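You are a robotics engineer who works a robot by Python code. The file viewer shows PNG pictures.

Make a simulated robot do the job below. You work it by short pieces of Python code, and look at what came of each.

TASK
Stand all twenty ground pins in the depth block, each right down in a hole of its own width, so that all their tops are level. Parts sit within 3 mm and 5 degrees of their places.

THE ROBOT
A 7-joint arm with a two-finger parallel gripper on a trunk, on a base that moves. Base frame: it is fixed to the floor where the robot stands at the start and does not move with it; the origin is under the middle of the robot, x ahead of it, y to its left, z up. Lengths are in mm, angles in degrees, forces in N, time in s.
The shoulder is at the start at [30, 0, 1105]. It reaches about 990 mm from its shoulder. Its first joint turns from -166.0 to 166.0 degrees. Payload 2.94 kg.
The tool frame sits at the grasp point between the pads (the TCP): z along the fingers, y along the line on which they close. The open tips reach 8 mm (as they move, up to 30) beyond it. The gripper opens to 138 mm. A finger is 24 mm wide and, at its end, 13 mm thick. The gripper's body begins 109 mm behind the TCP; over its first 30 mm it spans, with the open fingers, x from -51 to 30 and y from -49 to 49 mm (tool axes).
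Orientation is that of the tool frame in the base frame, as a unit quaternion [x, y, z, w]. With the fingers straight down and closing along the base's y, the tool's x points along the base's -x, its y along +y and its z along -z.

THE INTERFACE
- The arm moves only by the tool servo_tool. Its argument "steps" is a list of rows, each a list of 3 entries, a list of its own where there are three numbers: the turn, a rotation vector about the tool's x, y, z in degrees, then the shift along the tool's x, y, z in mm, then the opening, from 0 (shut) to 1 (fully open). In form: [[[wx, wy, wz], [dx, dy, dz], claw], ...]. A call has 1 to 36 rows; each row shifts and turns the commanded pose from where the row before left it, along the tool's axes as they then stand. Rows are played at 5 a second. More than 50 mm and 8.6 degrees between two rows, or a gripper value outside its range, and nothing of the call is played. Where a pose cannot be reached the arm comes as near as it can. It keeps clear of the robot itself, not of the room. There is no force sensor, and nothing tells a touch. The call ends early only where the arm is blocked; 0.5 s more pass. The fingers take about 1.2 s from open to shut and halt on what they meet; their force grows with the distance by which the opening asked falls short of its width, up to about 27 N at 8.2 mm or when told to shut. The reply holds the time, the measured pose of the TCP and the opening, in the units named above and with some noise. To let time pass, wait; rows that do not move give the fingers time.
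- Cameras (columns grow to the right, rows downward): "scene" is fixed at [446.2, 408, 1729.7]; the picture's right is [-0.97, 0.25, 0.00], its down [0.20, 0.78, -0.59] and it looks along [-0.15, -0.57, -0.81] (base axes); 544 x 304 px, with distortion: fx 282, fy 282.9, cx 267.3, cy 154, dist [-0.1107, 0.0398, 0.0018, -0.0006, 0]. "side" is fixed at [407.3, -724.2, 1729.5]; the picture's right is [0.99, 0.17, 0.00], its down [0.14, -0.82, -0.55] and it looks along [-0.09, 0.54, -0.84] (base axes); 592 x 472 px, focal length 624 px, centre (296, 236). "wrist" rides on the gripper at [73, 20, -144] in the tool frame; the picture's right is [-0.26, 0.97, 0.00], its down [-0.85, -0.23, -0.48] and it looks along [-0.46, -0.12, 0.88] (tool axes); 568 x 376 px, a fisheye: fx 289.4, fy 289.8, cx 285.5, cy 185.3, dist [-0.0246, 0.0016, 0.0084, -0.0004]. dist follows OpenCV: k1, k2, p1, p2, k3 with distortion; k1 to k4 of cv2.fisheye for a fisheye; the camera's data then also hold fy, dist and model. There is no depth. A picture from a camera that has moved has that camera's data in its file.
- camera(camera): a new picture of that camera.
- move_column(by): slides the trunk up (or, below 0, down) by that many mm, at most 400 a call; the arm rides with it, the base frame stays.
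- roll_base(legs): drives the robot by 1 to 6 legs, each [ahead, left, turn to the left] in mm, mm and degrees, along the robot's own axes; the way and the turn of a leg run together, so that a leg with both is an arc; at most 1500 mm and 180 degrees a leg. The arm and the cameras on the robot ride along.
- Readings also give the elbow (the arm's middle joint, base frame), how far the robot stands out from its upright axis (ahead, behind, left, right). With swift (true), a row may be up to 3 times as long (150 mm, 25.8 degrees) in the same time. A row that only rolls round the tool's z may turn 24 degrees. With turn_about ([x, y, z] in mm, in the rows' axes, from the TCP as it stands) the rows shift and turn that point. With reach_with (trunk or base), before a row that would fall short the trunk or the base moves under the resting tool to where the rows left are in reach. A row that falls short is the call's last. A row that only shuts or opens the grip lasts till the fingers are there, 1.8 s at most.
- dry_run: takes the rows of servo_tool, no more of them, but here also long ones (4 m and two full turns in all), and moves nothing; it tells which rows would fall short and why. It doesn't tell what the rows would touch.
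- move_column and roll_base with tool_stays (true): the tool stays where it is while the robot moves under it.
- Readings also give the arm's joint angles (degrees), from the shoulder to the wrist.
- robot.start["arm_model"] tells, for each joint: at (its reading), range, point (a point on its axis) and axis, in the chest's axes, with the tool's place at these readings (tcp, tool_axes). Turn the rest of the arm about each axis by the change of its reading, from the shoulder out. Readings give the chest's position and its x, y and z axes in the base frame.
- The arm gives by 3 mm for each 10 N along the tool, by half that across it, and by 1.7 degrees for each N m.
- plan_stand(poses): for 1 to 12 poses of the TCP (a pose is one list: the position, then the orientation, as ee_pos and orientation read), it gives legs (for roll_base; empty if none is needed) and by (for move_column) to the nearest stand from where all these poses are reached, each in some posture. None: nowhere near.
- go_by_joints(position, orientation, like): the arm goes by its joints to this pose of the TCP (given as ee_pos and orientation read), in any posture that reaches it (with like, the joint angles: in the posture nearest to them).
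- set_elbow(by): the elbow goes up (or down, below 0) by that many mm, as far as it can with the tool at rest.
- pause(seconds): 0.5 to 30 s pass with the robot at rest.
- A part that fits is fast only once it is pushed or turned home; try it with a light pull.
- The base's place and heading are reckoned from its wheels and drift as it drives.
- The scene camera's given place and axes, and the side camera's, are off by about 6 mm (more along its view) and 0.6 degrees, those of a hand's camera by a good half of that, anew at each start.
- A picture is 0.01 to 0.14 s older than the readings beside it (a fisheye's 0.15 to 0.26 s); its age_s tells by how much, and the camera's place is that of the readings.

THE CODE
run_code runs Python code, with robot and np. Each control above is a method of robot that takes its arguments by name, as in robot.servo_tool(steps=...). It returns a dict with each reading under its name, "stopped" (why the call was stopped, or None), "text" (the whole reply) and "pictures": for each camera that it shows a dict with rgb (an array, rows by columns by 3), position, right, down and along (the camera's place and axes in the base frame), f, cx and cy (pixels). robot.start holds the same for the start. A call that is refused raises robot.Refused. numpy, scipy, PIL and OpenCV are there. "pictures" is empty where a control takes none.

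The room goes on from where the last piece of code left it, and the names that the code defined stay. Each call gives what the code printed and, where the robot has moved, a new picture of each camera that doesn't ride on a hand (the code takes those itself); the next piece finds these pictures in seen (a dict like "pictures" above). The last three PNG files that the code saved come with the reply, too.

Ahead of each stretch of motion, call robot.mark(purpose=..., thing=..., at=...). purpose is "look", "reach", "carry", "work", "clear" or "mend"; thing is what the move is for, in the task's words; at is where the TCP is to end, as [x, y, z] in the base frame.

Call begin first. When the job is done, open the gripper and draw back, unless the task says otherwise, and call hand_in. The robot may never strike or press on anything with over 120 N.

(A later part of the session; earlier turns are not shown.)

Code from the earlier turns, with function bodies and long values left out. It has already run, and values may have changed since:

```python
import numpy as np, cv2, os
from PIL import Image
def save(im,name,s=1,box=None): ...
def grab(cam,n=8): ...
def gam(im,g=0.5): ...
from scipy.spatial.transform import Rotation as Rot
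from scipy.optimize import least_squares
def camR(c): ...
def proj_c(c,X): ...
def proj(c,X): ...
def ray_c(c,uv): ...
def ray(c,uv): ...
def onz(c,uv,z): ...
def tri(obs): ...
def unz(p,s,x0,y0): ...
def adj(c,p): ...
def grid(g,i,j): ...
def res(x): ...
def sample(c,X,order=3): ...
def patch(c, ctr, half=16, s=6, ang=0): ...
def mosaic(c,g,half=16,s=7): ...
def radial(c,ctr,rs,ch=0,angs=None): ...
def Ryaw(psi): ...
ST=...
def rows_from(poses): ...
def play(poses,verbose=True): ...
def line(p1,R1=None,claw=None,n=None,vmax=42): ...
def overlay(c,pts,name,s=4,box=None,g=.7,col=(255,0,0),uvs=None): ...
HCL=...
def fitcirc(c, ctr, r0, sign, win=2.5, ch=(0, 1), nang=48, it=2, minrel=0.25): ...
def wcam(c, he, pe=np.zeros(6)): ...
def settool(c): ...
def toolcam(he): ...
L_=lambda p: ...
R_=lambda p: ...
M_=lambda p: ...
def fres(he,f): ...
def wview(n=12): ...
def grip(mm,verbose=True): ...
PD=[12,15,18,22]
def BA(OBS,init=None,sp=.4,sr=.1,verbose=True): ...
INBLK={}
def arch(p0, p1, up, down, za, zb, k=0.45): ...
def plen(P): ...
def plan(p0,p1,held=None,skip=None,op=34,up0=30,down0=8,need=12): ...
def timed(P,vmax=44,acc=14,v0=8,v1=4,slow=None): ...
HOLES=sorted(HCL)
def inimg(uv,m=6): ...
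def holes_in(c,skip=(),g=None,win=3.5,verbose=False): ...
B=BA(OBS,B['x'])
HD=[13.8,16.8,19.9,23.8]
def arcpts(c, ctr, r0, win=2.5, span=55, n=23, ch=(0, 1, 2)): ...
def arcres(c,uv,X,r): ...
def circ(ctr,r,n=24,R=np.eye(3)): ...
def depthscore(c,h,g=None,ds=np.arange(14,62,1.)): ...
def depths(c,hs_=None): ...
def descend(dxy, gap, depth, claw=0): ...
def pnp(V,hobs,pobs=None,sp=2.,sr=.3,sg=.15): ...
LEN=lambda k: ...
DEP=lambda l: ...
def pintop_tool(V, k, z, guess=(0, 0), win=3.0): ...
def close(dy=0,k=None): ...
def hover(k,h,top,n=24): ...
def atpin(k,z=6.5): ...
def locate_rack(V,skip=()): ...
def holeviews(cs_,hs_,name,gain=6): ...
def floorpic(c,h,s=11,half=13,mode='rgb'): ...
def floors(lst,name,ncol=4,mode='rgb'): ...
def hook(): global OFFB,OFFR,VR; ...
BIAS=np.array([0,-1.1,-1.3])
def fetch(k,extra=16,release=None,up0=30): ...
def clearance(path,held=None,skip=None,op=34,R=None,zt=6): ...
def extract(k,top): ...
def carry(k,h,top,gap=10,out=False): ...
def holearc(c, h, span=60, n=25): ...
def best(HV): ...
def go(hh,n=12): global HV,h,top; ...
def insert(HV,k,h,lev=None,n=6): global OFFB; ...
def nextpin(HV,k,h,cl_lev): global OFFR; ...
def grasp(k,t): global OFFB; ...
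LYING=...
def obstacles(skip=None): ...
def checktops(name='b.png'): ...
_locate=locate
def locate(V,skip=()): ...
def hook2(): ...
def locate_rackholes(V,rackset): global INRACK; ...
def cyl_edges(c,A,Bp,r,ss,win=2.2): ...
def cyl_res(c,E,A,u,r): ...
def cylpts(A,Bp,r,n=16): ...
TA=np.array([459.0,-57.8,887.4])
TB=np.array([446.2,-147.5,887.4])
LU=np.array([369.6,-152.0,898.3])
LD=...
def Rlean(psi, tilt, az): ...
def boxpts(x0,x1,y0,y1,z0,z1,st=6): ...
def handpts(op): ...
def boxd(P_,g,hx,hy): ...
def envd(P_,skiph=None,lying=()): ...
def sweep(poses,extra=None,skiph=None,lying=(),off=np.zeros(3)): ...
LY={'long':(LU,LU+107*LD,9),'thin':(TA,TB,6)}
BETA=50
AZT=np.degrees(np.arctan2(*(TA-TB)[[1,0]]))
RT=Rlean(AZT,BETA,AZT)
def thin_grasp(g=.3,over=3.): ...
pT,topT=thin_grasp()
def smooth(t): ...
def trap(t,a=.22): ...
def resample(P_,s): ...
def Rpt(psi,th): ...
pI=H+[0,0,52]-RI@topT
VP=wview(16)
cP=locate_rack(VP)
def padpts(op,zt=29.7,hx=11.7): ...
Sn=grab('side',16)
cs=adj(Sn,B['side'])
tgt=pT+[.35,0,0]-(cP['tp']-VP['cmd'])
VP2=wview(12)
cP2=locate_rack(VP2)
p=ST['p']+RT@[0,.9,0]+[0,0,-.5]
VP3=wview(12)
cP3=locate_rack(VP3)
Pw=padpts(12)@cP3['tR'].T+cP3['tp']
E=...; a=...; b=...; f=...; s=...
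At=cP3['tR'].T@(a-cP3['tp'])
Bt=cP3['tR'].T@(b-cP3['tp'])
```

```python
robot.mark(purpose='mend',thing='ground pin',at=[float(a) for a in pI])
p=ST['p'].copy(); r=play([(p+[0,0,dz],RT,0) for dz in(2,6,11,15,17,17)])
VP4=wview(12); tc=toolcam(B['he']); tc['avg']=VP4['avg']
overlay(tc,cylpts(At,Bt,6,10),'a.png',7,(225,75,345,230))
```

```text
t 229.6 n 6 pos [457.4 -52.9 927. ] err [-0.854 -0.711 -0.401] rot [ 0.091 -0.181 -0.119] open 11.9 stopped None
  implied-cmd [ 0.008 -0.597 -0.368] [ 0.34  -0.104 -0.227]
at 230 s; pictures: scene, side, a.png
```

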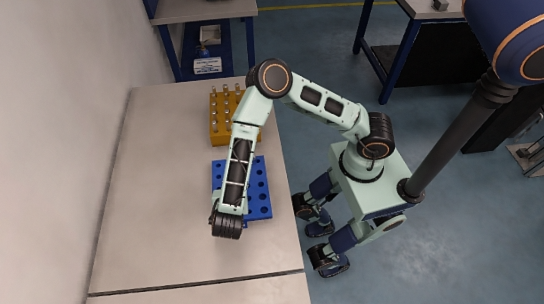

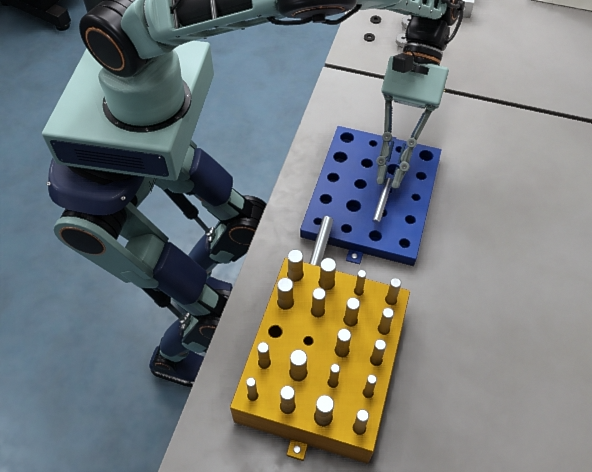

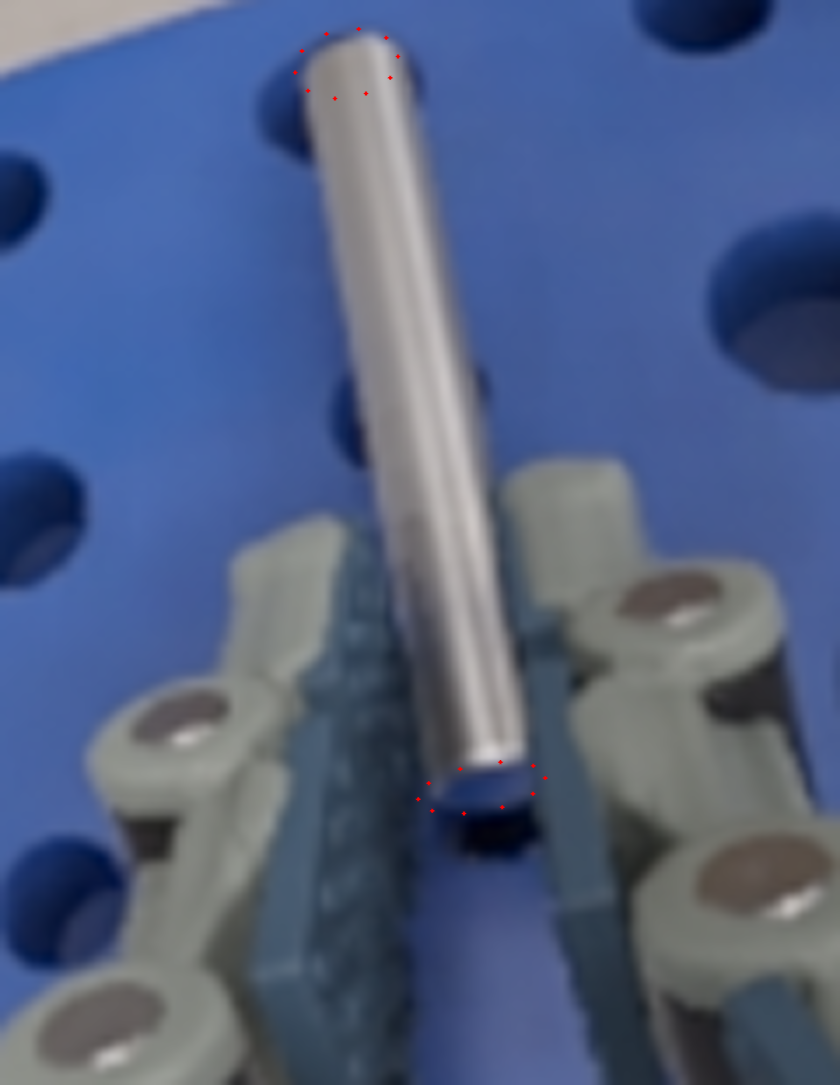

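```python
def pinpts(At,Bt,r):
    return np.vstack([cylpts(At+(Bt-At)*a,At+(Bt-At)*(a+.1),r,8) for a in np.arange(0,.95,.2)]+[cylpts(At,Bt,r,8)])
def swing(At,Bt,r,hh,psi0,th0,psi1,off,n=27,gap=14,za=120,zb=35,up=25,down=42,t0=.08,t1=.72):
    d=(Bt-At)/np.linalg.norm(Bt-At); th1=-np.degrees(np.arctan2(d[0],d[2])); R1=Rpt(psi1,th1)
    tgt=grid(B['G'],*hh)+[0,0,gap]-R1@Bt-off
    P_=arch(ST['p'],tgt,up,down,za,zb); tt=np.arange(1,n+1)/n
    s=np.interp(tt,[0,.04,.1,.2,.7,.8,.88,.94,1],[0,.012,.06,.18,.82,.92,.975,.995,1]); Q=resample(P_,s); w=trap((tt-t0)/(t1-t0),.2)
    return [(q,Rpt(psi0+(psi1-psi0)*a,th0+(th1-th0)*a),0) for q,a in zip(Q,w)],th1
At=np.array([-13.6,-.9,18.85]); Bt=np.array([44.6,-.5,88.5])
OFFI=np.array([.8,-1.,-1.3]); hh=(1,2)
pz,thI=swing(At,Bt,6,hh,AZT,BETA,0,OFFI,n=30); rows=rows_from(pz); print(thI,np.array([[np.linalg.norm(r[0]),np.linalg.norm(r[1])] for r in rows]).T.round(1))
lyl={'long':LY['long']}
print('hand',sweep([None]+pz,lying=lyl,off=OFFI)); sw=sweep([None]+pz,extra=pinpts(At,Bt,6),lying=lyl,off=OFFI); print('pin',sw)
d=robot.dry_run(steps=rows)['text']; print(d)
print(np.array([q+R@Bt for q,R,c_ in pz]).round(0).T)
```

```text
-39.88235337178787 [[ 0.   0.   0.4  2.3  4.3  6.4  7.9  7.9  7.9  7.9  7.9  7.9  7.9  7.9  7.9  7.9  7.9  7.9  6.4  4.3  2.3  0.4  0.   0.   0.   0.   0.   0.   0.   0. ]
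 [ 5.  11.7 13.4 20.1 20.1 20.1 21.4 21.4 21.4 21.4 21.4 21.4 21.4 21.4 21.4 21.4 21.4 21.4 21.4 21.4 21.4 16.7 16.4 16.6 11.5 11.5  8.   5.6  2.2  1.4]]
hand {'block': (79.8, 29), 'rack': (18.7, 0), 'table': (43.1, 0), 'pins': (33.2, 29), 'long': (90.3, 0)}
pin {'block': (14.0, 29), 'rack': (18.6, 0), 'table': (43.0, 0), 'pins': (22.0, 16), 'long': (61.9, 0)}
every row is in reach
[[ 445.  445.  445.  442.  436.  427.  417.  408.  399.  391.  385.  381.  378.  377.  378.  379.  382.  385.  386.  384.  380.  375.  372.  371.  371.  371.
   371.  371.  371.  371.]
 [-148. -148. -148. -148. -150. -153. -157. -163. -171. -179. -188. -199. -210. -222. -235. -250. -266. -284. -304. -325. -346. -361. -373. -376. -376. -376.
  -376. -376. -376. -376.]
 [ 910.  921.  934.  952.  966.  977.  986.  992.  997.  999. 1000.  999.  998.  997.  996.  997.  998. 1000. 1004. 1007. 1008. 1004.  993.  977.  965.  954.
   946.  940.  938.  936.]]
at 230 s; pictures: scene, side
```

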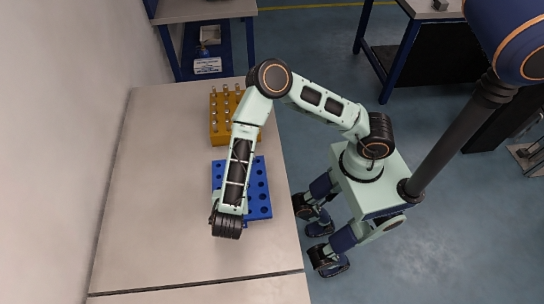

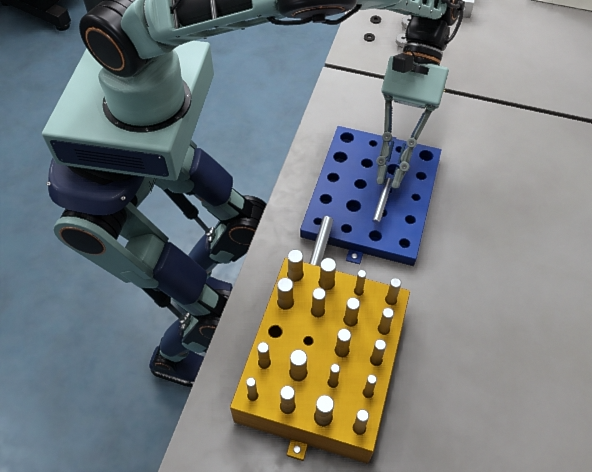

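```python
robot.mark(purpose='mend',thing='ground pin',at=[float(a) for a in pI])
r=play(pz+[pz[-1]]*2); print(r['text']); LYING.pop('thin',None)
VI=wview(24); cI=_locate(VI,[hh]); Sn=grab('side',16); cs=adj(Sn,B['side'])
Aw,Bw=cI['tp']+cI['tR']@At,cI['tp']+cI['tR']@Bt; H=grid(B['G'],*hh); print(Aw-H,Bw-H)
refs=np.vstack([cylpts(Aw,Bw,6,12),circ(H,7,12),circ(grid(B['G'],0,2),10,12)]+[circ(grid(B['G'],*q)+[0,0,51.7],PD[HCL[q]]/2,12) for q in INBLK])
overlay(cI,refs,'a.png',4,(150,0,450,260)); overlay(cs,refs,'b.png',11,(260,255,360,365))
```

```text
t 236.1 n 32 pos [ 347.2 -375.5 1030.8] err [-0.787 -0.268 -2.121] rot [-0.03   0.112 -0.255] open 11.9 stopped None
time: 236.1
ee_pos: [347.2, -375.5, 1030.8]
orientation: [0.002, 0.94, -0.001, 0.34]
opening: 11.9
joint angles: [-47.5, -56.2, -87.9, 118.4, -41.4, 39.0, -27.1]
elbow: [-147.4, -243.7, 1307.2]
joints allow a turn about the tool's z of: [270.0, -160.0]
trunk travel left (down, up): [-325.0, 129.0]
robot x, y, heading: [0.7, 3.0, -0.0]
stands out: [375.0, 283.0, 283.0, 423.0]
chest position: [-0.5, -0.2, 1105.0]
chest axes: [[1.0, 0.0, -0.0001], [0.0, 1.0, 0.0], [0.0001, 0.0, 1.0]]
  implied-cmd [0.799 0.752 0.031] [-0.123 -0.068 -0.172]
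  located n 0 rms 0 true-cmd [ 0.799 -0.348 -1.269] [-0.123 -0.068 -0.172]
[  0.003   0.173 104.825] [ 0.112  0.378 14.059]
at 236 s; pictures: scene, side, a.png, b.png
```

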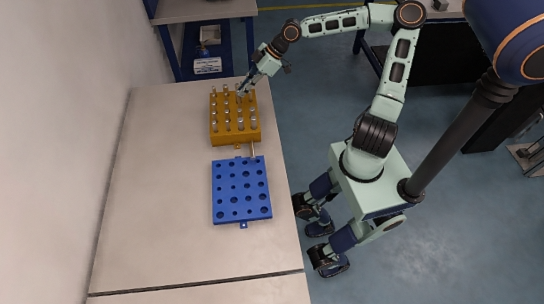

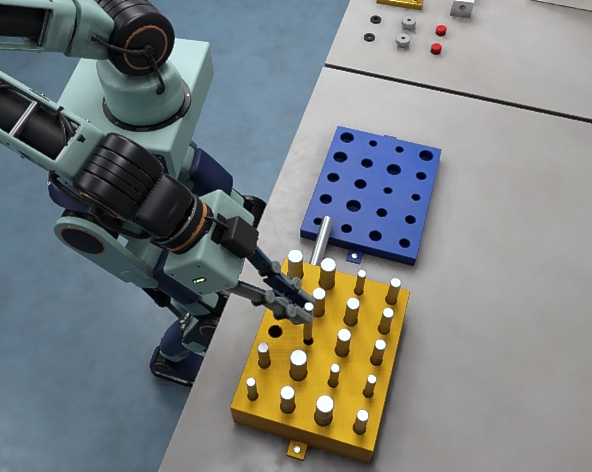

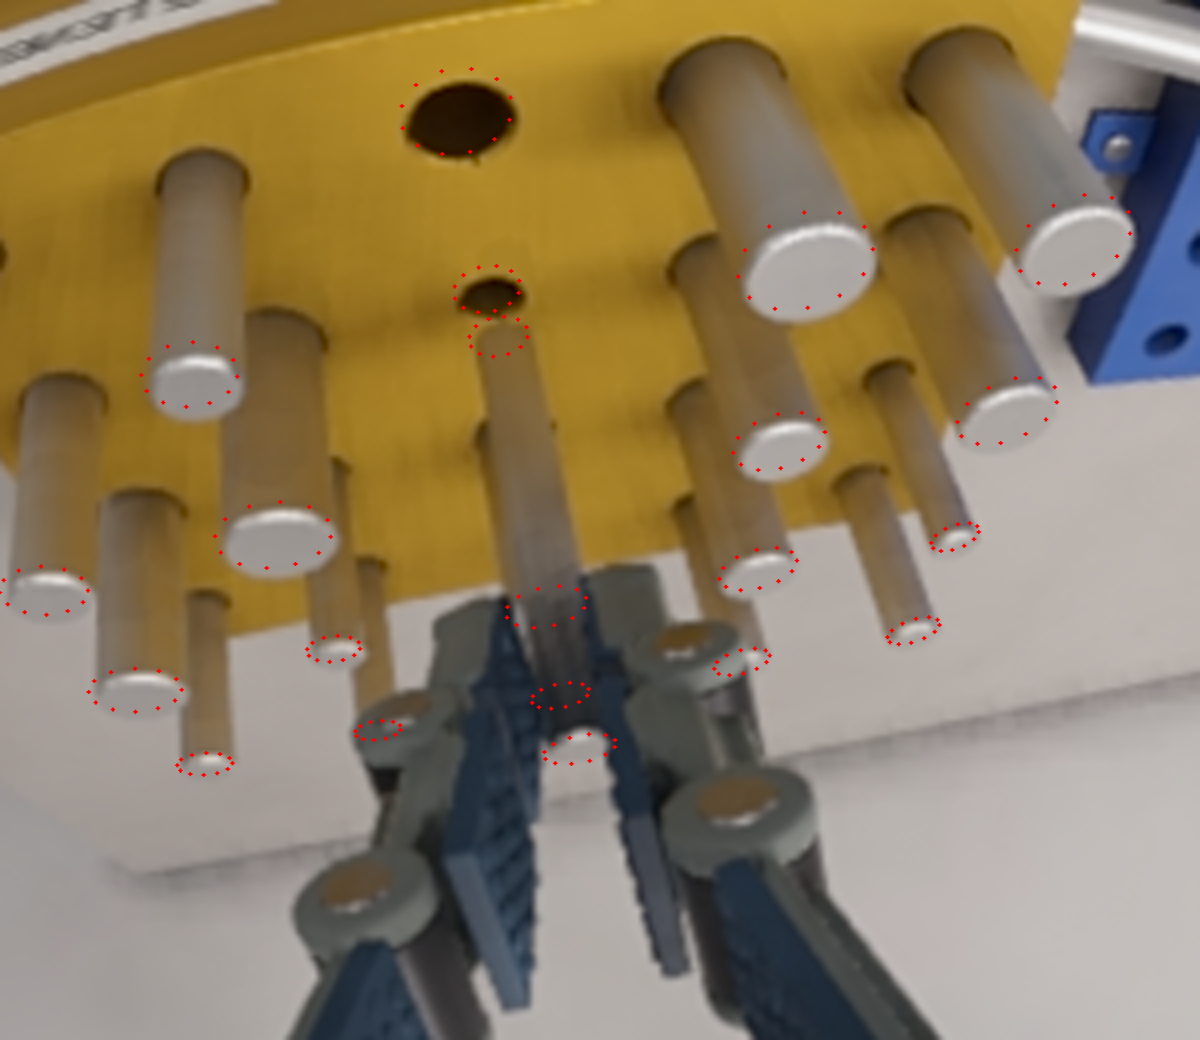

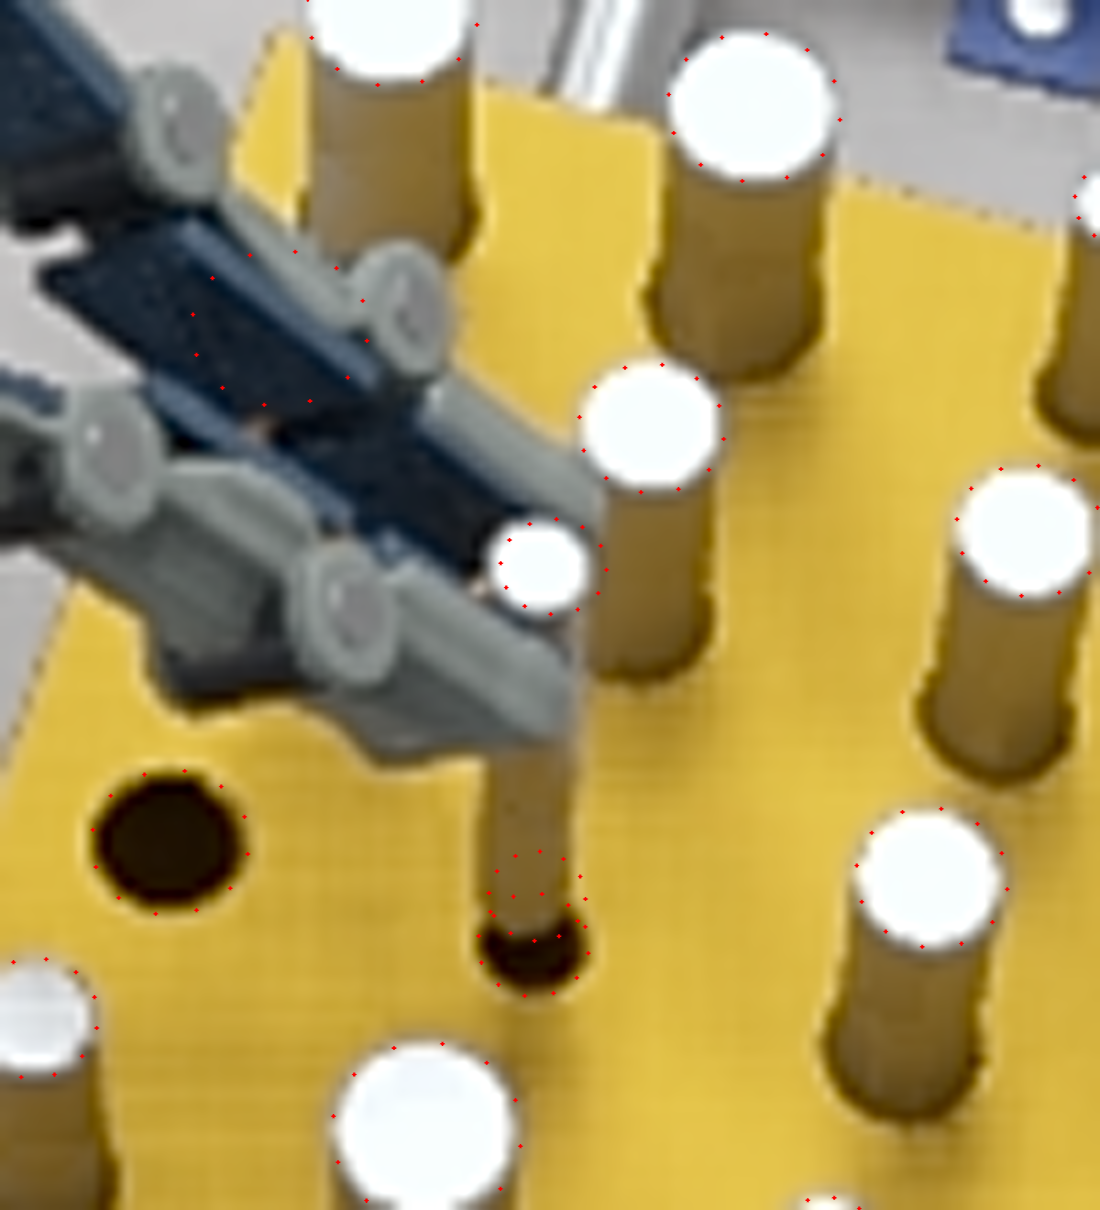

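```python
def locate_lean(V,pe0):
    c=wcam(V,B['he'],pe0)
    for it,win in enumerate((4,2.2,1.8)):
        obs=[];sg=[]
        for q in HOLES:
            X=grid(B['G'],*q)+([0,0,51.4] if q in INBLK else 0); uv=proj(c,X)[0]
            if not inimg(uv,12) or uv[1]>215: continue
            r0=PD[HCL[q]]/2-.2 if q in INBLK else HD[HCL[q]]/2
            f=fitcirc(c,X,r0,-1,win=win,it=3,ch=(2,)) if q in INBLK else fitcirc(c,X,r0,1,win=win,it=3,ch=(0,))
            if f and f['frac']>.65 and abs(f['r']-r0)<.7 and np.linalg.norm(c['position']-X)<260: obs.append((X,f['uv'],q)); sg.append(.45 if q in INBLK else .15)
        Xs=np.array([o[0] for o in obs]); uv=np.array([o[1] for o in obs]); sg=np.array(sg)[:,None]
        s=least_squares(lambda pe:np.r_[((proj(wcam(V,B['he'],pe),Xs)-uv)/sg).ravel(),(pe[:3]-BIAS)/2,pe[3:]/.2],pe0,loss='soft_l1'); c=wcam(V,B['he'],s.x)
    print('  n',len(obs),[o[2] for o in obs],'pe',s.x,'rms',np.sqrt(np.mean(s.fun**2)),'true-cmd',c['tp']-V['cmd'],np.degrees(Rot.from_matrix(c['tR']@V['cmdR'].T).as_rotvec()))
    return c
cI=locate_lean(VI,np.r_[-1.5,-1.5,0,0,0,0])
def lean_report(cI,cs,At,Bt,r,hh):
    H=grid(B['G'],*hh); Aw,Bw=cI['tp']+cI['tR']@At,cI['tp']+cI['tR']@Bt; print('model top',Aw-H,'bottom',Bw-H)
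    # side camera: top disc and lower rim
    f=fitcirc(cs,Aw,r-.6,-1,win=2.5,it=3,ch=(2,)); print('side top',None if f is None else (f['X']-H,f['r'],f['frac']))
    X=Bw+[0,0,.8]
    for it in range(3):
        u=arcpts(cs,X,r-.4,win=2,span=50); s=least_squares(lambda q:arcres(cs,u,np.r_[q,X[2]],r-.4),X[:2],loss='soft_l1',f_scale=.2); X[:2]=s.x
    print('side bottom',X-H,np.std(s.fun),'side hole',holearc(cs,hh))
    # hand camera: the two flanks
    a,b=Aw.copy(),Bw.copy()
    for it in range(2):
        E=cyl_edges(cI,a,b,r,np.r_[np.linspace(.45,.58,4),np.linspace(.75,.97,10)],win=1.8)
        def g(q): a_=Aw+[0,q[0],0]; b_=Bw+[0,q[1],0]; return np.r_[cyl_res(cI,E,a_,(b_-a_)/np.linalg.norm(b_-a_),q[2]),q[0]/1.]
        s=least_squares(g,[0,0,r],loss='cauchy',f_scale=.3); a,b=Aw+[0,s.x[0],0],Bw+[0,s.x[1],0]
    print('hand flanks',s.x,'bottom',b-H)
    refs=np.vstack([cylpts(Aw,Bw,r,12),circ(H,r+1,12)])
    uv=proj(cI,Bw)[0].astype(int); overlay(cI,refs,'a.png',12,(uv[0]-35,max(0,uv[1]-35),uv[0]+35,uv[1]+45),g=.8)
    uv=proj(cs,Bw)[0].astype(int); overlay(cs,refs,'b.png',16,(uv[0]-25,uv[1]-48,uv[0]+25,uv[1]+18))
    return Aw,Bw,X,b
Aw,Bw,Xs_,bh=lean_report(cI,cs,At,Bt,6,hh)
```

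```text
n 6 [(0, 1), (0, 3), (0, 4), (1, 1), (1, 2), (1, 3)] pe [-1.921 -1.551 -2.992 -0.005 -0.304 -0.022] rms 0.6032274911873845 true-cmd [-1.122 -0.799 -2.961] [-0.127 -0.372 -0.194]
model top [ -1.888  -0.287 103.253] bottom [-1.298 -0.09  12.489]
side top (array([ -1.709,   0.634, 103.253]), np.float64(5.44564064235542), np.float64(1.0))
side bottom [-1.552  0.895 13.289] 0.31953992327370845 side hole (array([-0.017,  0.161,  0.   ]), np.float64(0.14320323443969352))
hand flanks [0.071 0.775 5.961] bottom [-1.298  0.685 12.489]
at 236 s; pictures: a.png, b.png
```

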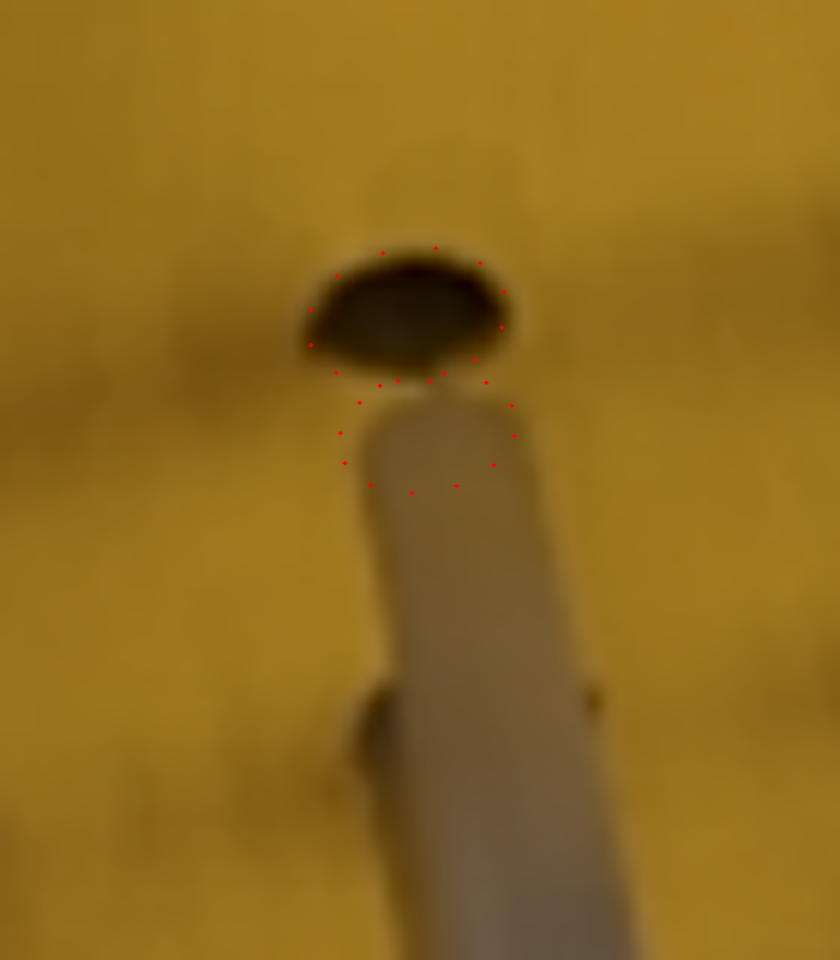

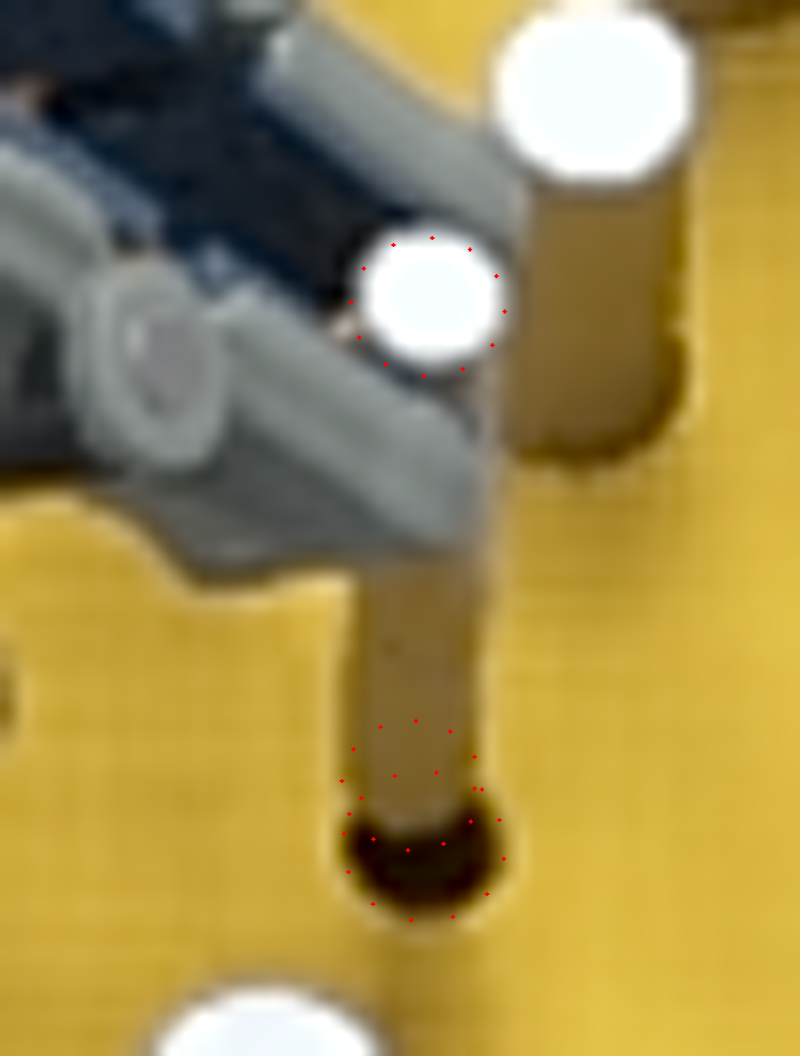

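```python
def descend_lean(dxy,gap,depth):
    R=ST['R']; return [(q,R,0) for q,_,_ in descend(dxy,gap,depth)]
robot.mark(purpose='mend',thing='ground pin',at=[float(a) for a in pI])
r=play(descend_lean([1.45,-.72],12.7,39.3))
Sn=grab('side',8); cs=adj(Sn,B['side']); f=fitcirc(cs,H+[0,0,52],5.4,-1,win=3,it=3,ch=(2,)); print(f['X']-H,f['r'],f['frac'])
overlay(cs,np.vstack([circ(H+[0,0,51.7],6,12),circ(H,7,12)]),'b.png',11,(260,270,360,365))
VI2=wview(6); save(gam(VI2['avg'],.7),'a.png',4,(150,0,450,260))
```

```text
t 238.1 n 8 pos [ 348.7 -376.3  980.2] err [-0.737 -0.348 -0.721] rot [-0.03   0.004 -0.255] open 11.9 stopped None
[-0.596  0.174 52.   ] 5.481753125624219 1.0
  implied-cmd [ 1.723  1.267 -0.457] [-0.041 -0.122 -0.131]
at 238 s; pictures: scene, side, b.png, a.png
```

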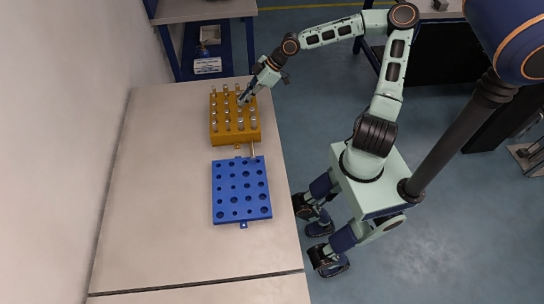

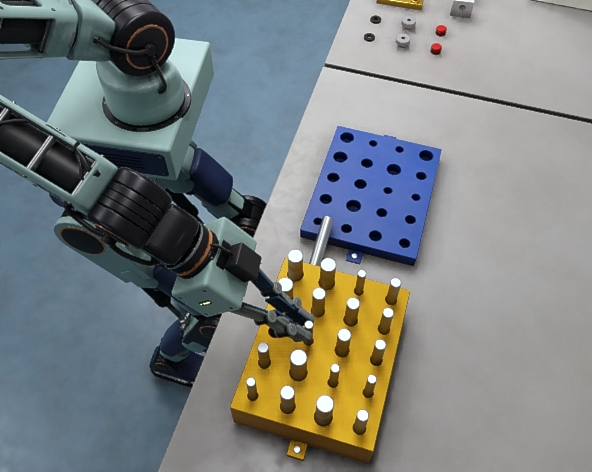

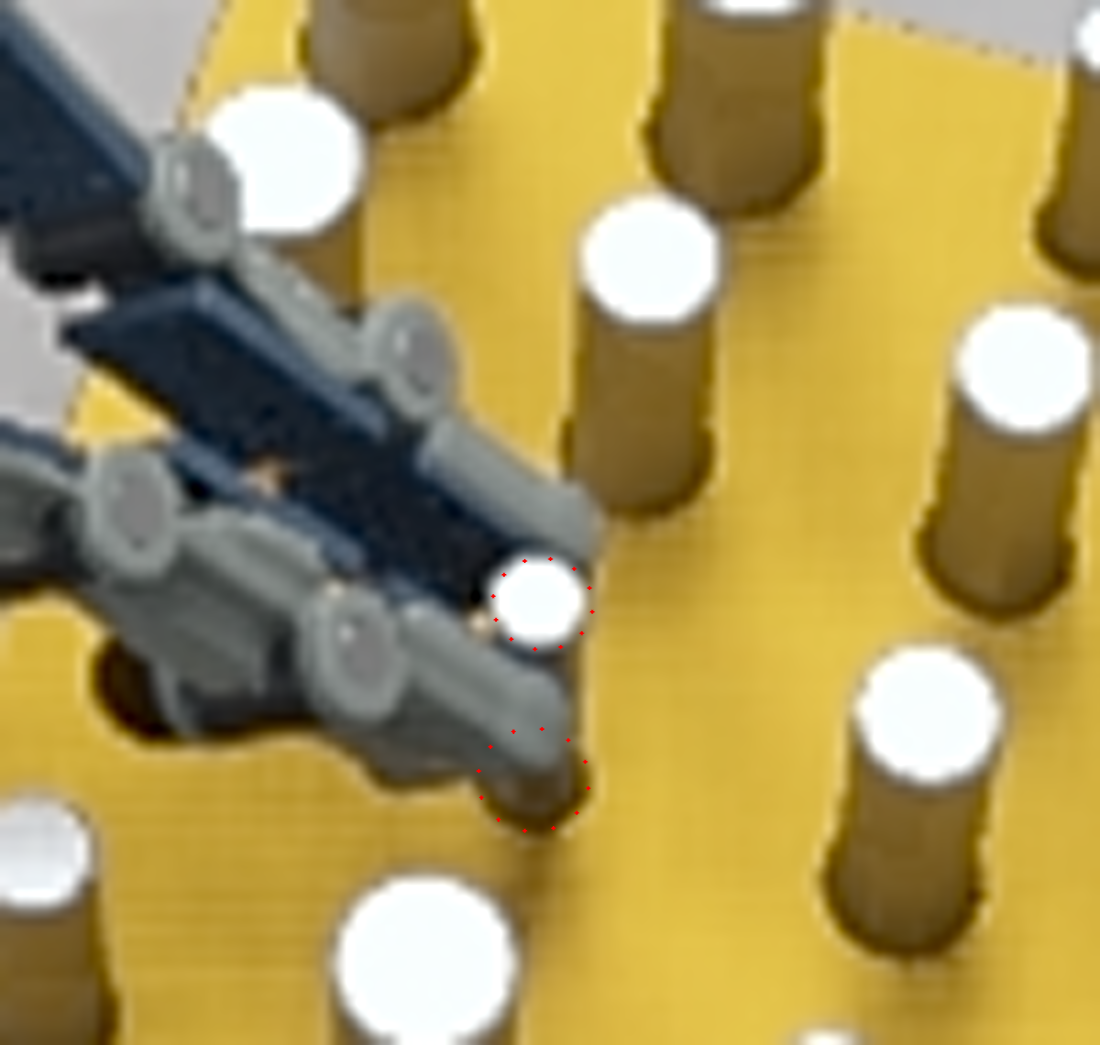

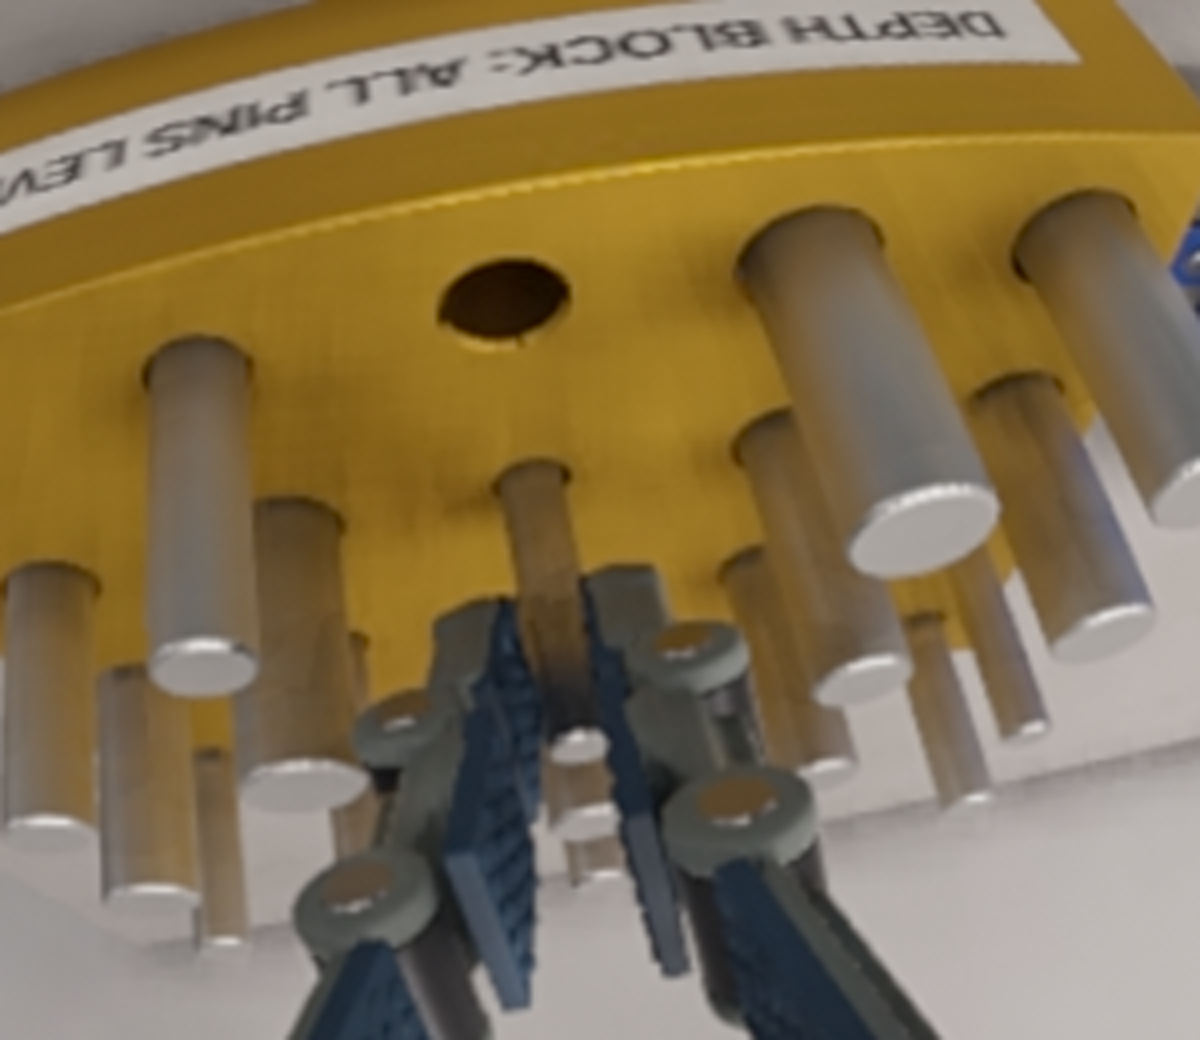

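```python
S=grab('side',12); cs=adj(S,B['side']); SC=grab('scene',12); cc=adj(SC,B['scene'])
a,b,r_=LY['long']
overlay(cs,cylpts(a,b,9,12),'a.png',6,(235,170,420,330))
uv=proj(cc,(a+b)/2)[0].astype(int); print(uv)
overlay(cc,cylpts(a,b,9,12),'b.png',10,(uv[0]-50,uv[1]-40,uv[0]+50,uv[1]+40))
Image.fromarray(gam(S['avg'],.7)).resize((1184,944)).save('c.png')
print(B['G'],B['GR']); print(grid(B['G'],0,2),grid(B['G'],1,2))
```

```text
[251 149]
[ 395.162 -379.789  921.111   -7.302   48.095   48.097] [435.488 -61.999 881.411  -7.246  47.941  47.94 ]
[ 323.605 -370.619  921.111] [ 371.31  -376.732  921.111]
at 238 s; pictures: a.png, b.png, c.png
```

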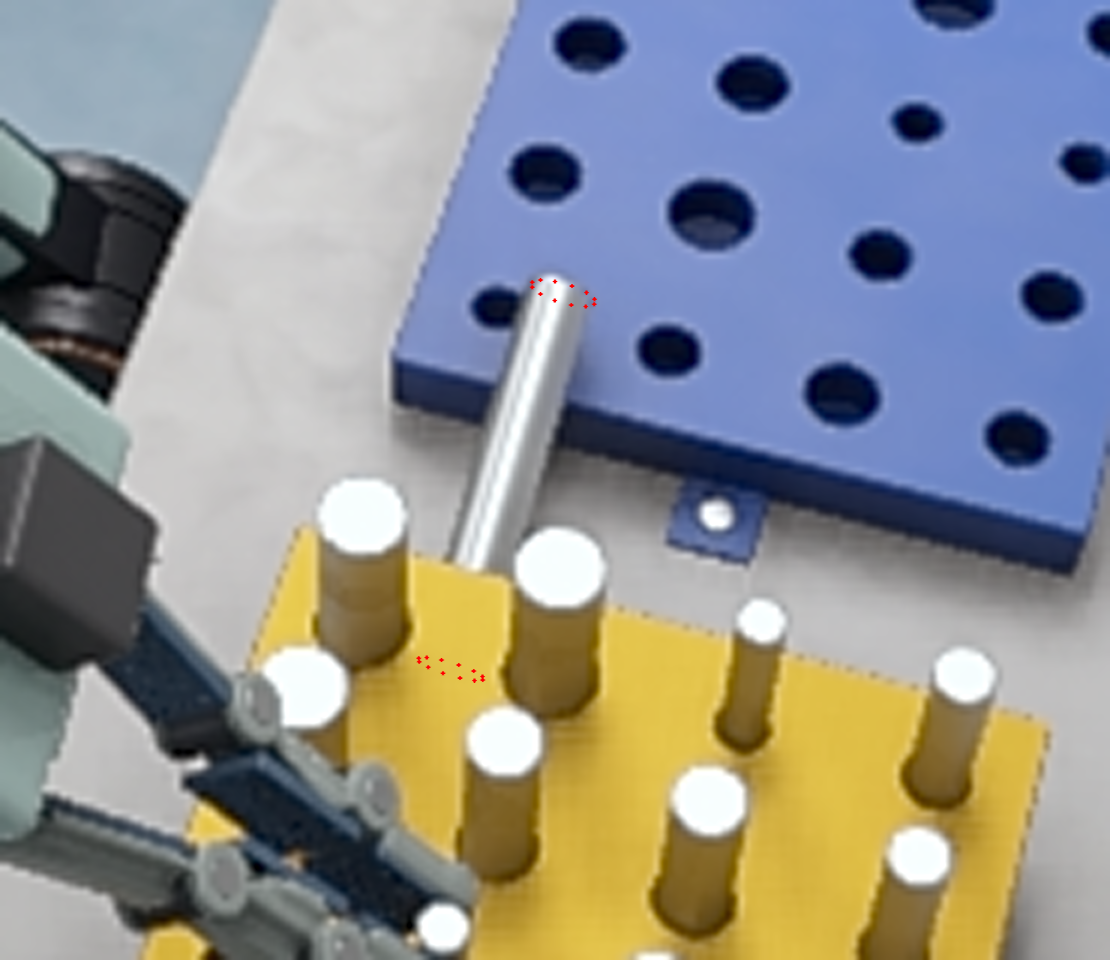

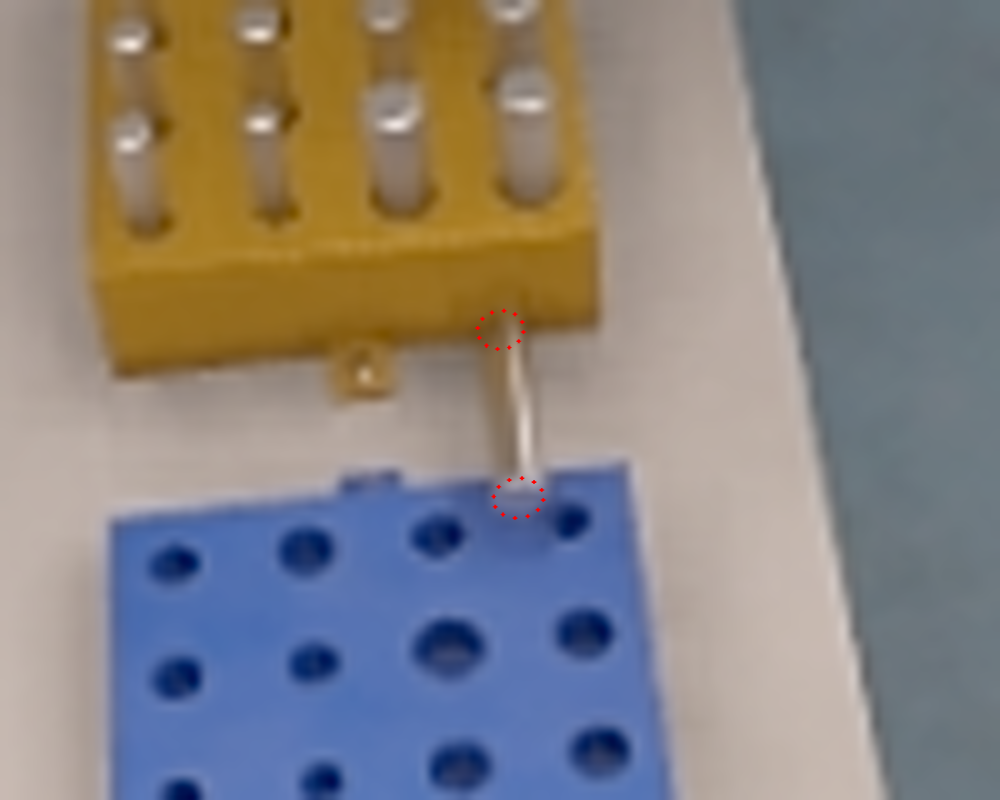

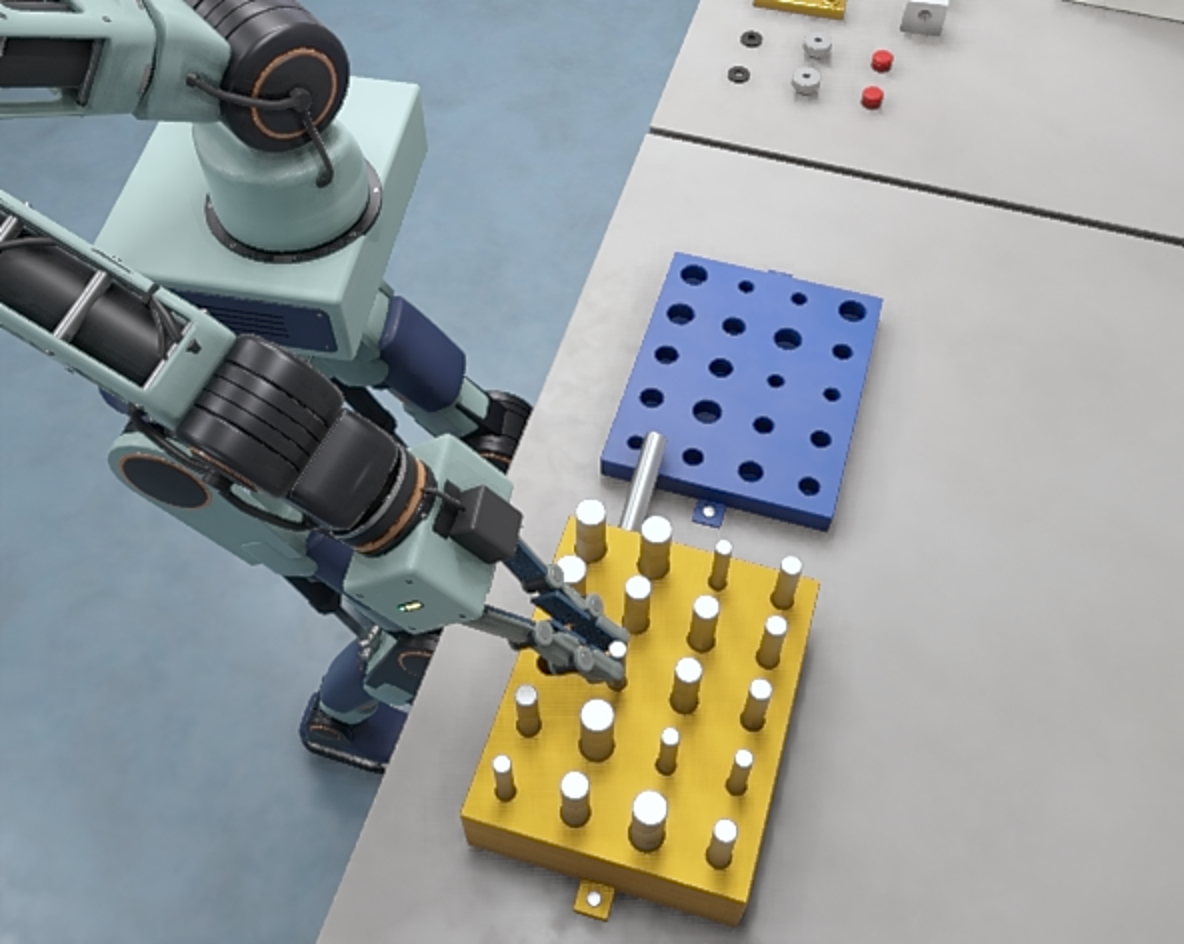

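```python
RP=Rpt(82.1,50); endT=np.array([-11,-.45,8.]); pG=LU-RP@endT; print('grip',pG,'pin dir in tool',RP.T@LD, RP)
print('hand',envd(handpts(18)@RP.T+pG),envd(handpts(32)@RP.T+pG))
INB2=dict(INBLK); 
def pathback(pH,n=27,op0=22,op1=32,za=110,zb=40,up=42,down=30,t0=.12,t1=.85,psi=82.1,th=50):
    P_=arch(ST['p'],pH,up,down,za,zb); tt=np.arange(1,n+1)/n
    s=np.interp(tt,[0,.04,.1,.2,.7,.8,.88,.94,1],[0,.015,.075,.2,.82,.92,.975,.995,1]); Q=resample(P_,s); w=trap((tt-t0)/(t1-t0),.2)
    return [(q,Rpt(psi*a,-39.9+(th+39.9)*a),(op0+(op1-op0)*smooth((t-.2)/.3))/138) for q,a,t in zip(Q,w,tt)]
OFFP=np.array([.6,0,-.8])
pH=pG+[0,0,14]-OFFP
INBLK[(1,2)]=(2,2)
for n in(24,):
    PS=pathback(pH,n); rows=rows_from(PS)
    print(max(np.linalg.norm(r[0]) for r in rows),max(np.linalg.norm(r[1]) for r in rows))
    print(sweep([(ST['p'],ST['R'],22/138)]+PS,skiph=(1,2),lying={'long':LY['long']},off=np.array([-1,-.8,-3])))
    print(sweep([PS[2]]+PS[3:],lying={'long':LY['long']},off=np.array([-1,-.8,-3])))
    try: print(robot.dry_run(steps=rows)['text'])
    except robot.Refused as e: print(e)
del INBLK[(1,2)]
```

```text
grip [ 369.025 -152.872  911.869] pin dir in tool [0.379 0.    0.925] [[-0.088 -0.991 -0.105]
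 [-0.637  0.137 -0.759]
 [ 0.766  0.    -0.643]]
hand {'block': np.float64(70.83193179190474), 'rack': np.float64(1.9813246699104639), 'table': np.float64(26.392628143777074), 'pins': np.float64(84.05368980884283)} {'block': np.float64(70.7588835411606), 'rack': np.float64(1.9813246699104639), 'table': np.float64(26.392628143777074), 'pins': np.float64(83.58676797406694)}
8.684249236535573 21.30763837839452
{'block': (29.5, 0), 'rack': (13.8, 23), 'table': (38.2, 23), 'pins': (9.6, 0), 'long': (5.3, 23)}
{'block': (69.8, 20), 'rack': (13.8, 20), 'table': (38.2, 20), 'pins': (29.6, 0), 'long': (5.3, 20)}
every row is in reach
at 238 s; pictures: scene, side
```

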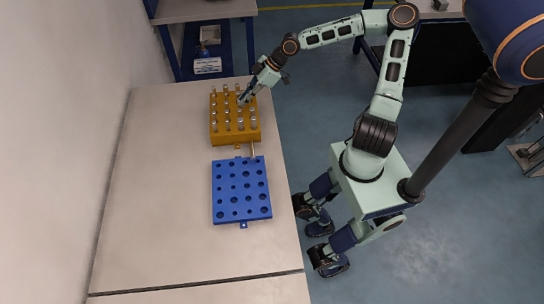

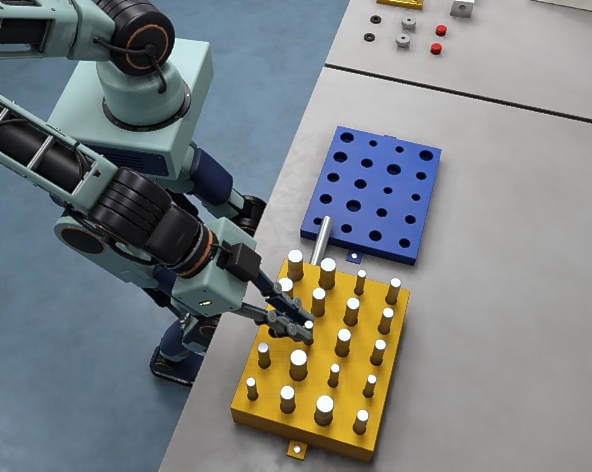

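```python
INBLK[(1,2)]=(2,2)
PS=pathback(pH,24,za=45,zb=45,up=36,t0=.1,t1=.88); rows=rows_from(PS)
print(max(np.linalg.norm(r[0]) for r in rows),max(np.linalg.norm(r[1]) for r in rows))
s1=sweep([(ST['p'],ST['R'],22/138)]+PS,skiph=(1,2),lying={'long':LY['long']},off=np.array([-1,-.8,-3])); print(s1)
for k in(0,1,2,3,4):
    print(k,PS[k][0],envd(handpts(PS[k][2]*138)@PS[k][1].T+PS[k][0]+[-1,-.8,-3]))
s2=sweep([PS[3]]+PS[4:],lying={'long':LY['long']},off=np.array([-1,-.8,-3])); print(s2)
ok=max(np.linalg.norm(r[0]) for r in rows)<8.55 and s2['pins'][0]>15 and s1['pins'][0]>7 and s1['long'][0]>4
t=robot.dry_run(steps=rows)['text'] if ok else None; print(ok,t)
if ok and 'every row' in t:
    robot.mark(purpose='clear',thing='ground pin',at=[float(x) for x in ST['p']+[0,0,40]])
    grip(22)
    robot.mark(purpose='mend',thing='fallen ground pin',at=[float(x) for x in pG])
    r=play(PS+[PS[-1]]*2); print(r['text'])
    VL=wview(12); cL=locate_rack(VL)
    overlay(cL,cylpts(*LY['long'][:2],9,16),'a.png',2)
```

```text
8.127806372709934 17.83278665446615
{'block': (29.0, 0), 'rack': (13.8, 23), 'table': (38.2, 23), 'pins': (9.4, 0), 'long': (5.3, 23)}
0 [ 349.437 -375.952  986.674] {'block': np.float64(31.849872668511125), 'rack': np.float64(191.9764232217987), 'table': np.float64(95.96132506252047), 'pins': np.float64(4.9840576941330905)}
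1 [ 349.437 -375.952 1001.055] {'block': np.float64(46.2311522217268), 'rack': np.float64(197.78708248930974), 'table': np.float64(110.34260461573615), 'pins': np.float64(5.74478372322159)}
2 [ 349.438 -375.934 1017.593] {'block': np.float64(62.71920345683657), 'rack': np.float64(205.46211262950337), 'table': np.float64(126.83065585084591), 'pins': np.float64(14.980680331843827)}
3 [ 349.78  -371.922 1034.92 ] {'block': np.float64(79.7566978674896), 'rack': np.float64(211.11353261023498), 'table': np.float64(143.86815026149895), 'pins': np.float64(28.653955651337892)}
4 [ 350.931 -358.392 1046.058] {'block': np.float64(90.42355261136618), 'rack': np.float64(206.73289925438), 'table': np.float64(154.53500500537552), 'pins': np.float64(38.510597154394475)}
{'block': (67.0, 9), 'rack': (13.8, 19), 'table': (38.2, 19), 'pins': (20.2, 7), 'long': (5.3, 19)}
True every row is in reach
t 238.7 n 1 pos [ 348.7 -376.4  980.2] err [-0.737 -0.448 -0.721] rot [-0.137  0.112 -0.294] open 21.8 stopped None
t 243.9 n 26 pos [ 368.4 -151.2  925.7] err [-0.025  1.672 -0.969] rot [-0.031  0.181  0.036] open 31.6 stopped None
time: 243.9
ee_pos: [368.4, -151.2, 925.7]
orientation: [-0.596, 0.683, -0.277, -0.32]
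opening: 31.6
joint angles: [-139.0, -46.0, -121.2, 128.2, -77.6, 92.1, -13.6]
elbow: [253.5, -156.7, 1342.3]
joints allow a turn about the tool's z of: [190.0, -160.0]
trunk travel left (down, up): [-325.0, 129.0]
robot x, y, heading: [0.7, 3.0, -0.0]
stands out: [446.0, 283.0, 283.0, 283.0]
chest position: [-0.5, -0.2, 1104.9]
chest axes: [[1.0, 0.0, 0.0], [0.0, 1.0, 0.0], [0.0, 0.0, 1.0]]
  implied-cmd [1.78  2.044 0.126] [0.057 0.213 0.045]
  rack n 2 rms 0.09 true-cmd [ 1.304  0.947 -1.884] [0.053 0.243 0.014]
at 244 s; pictures: scene, side, a.png
```

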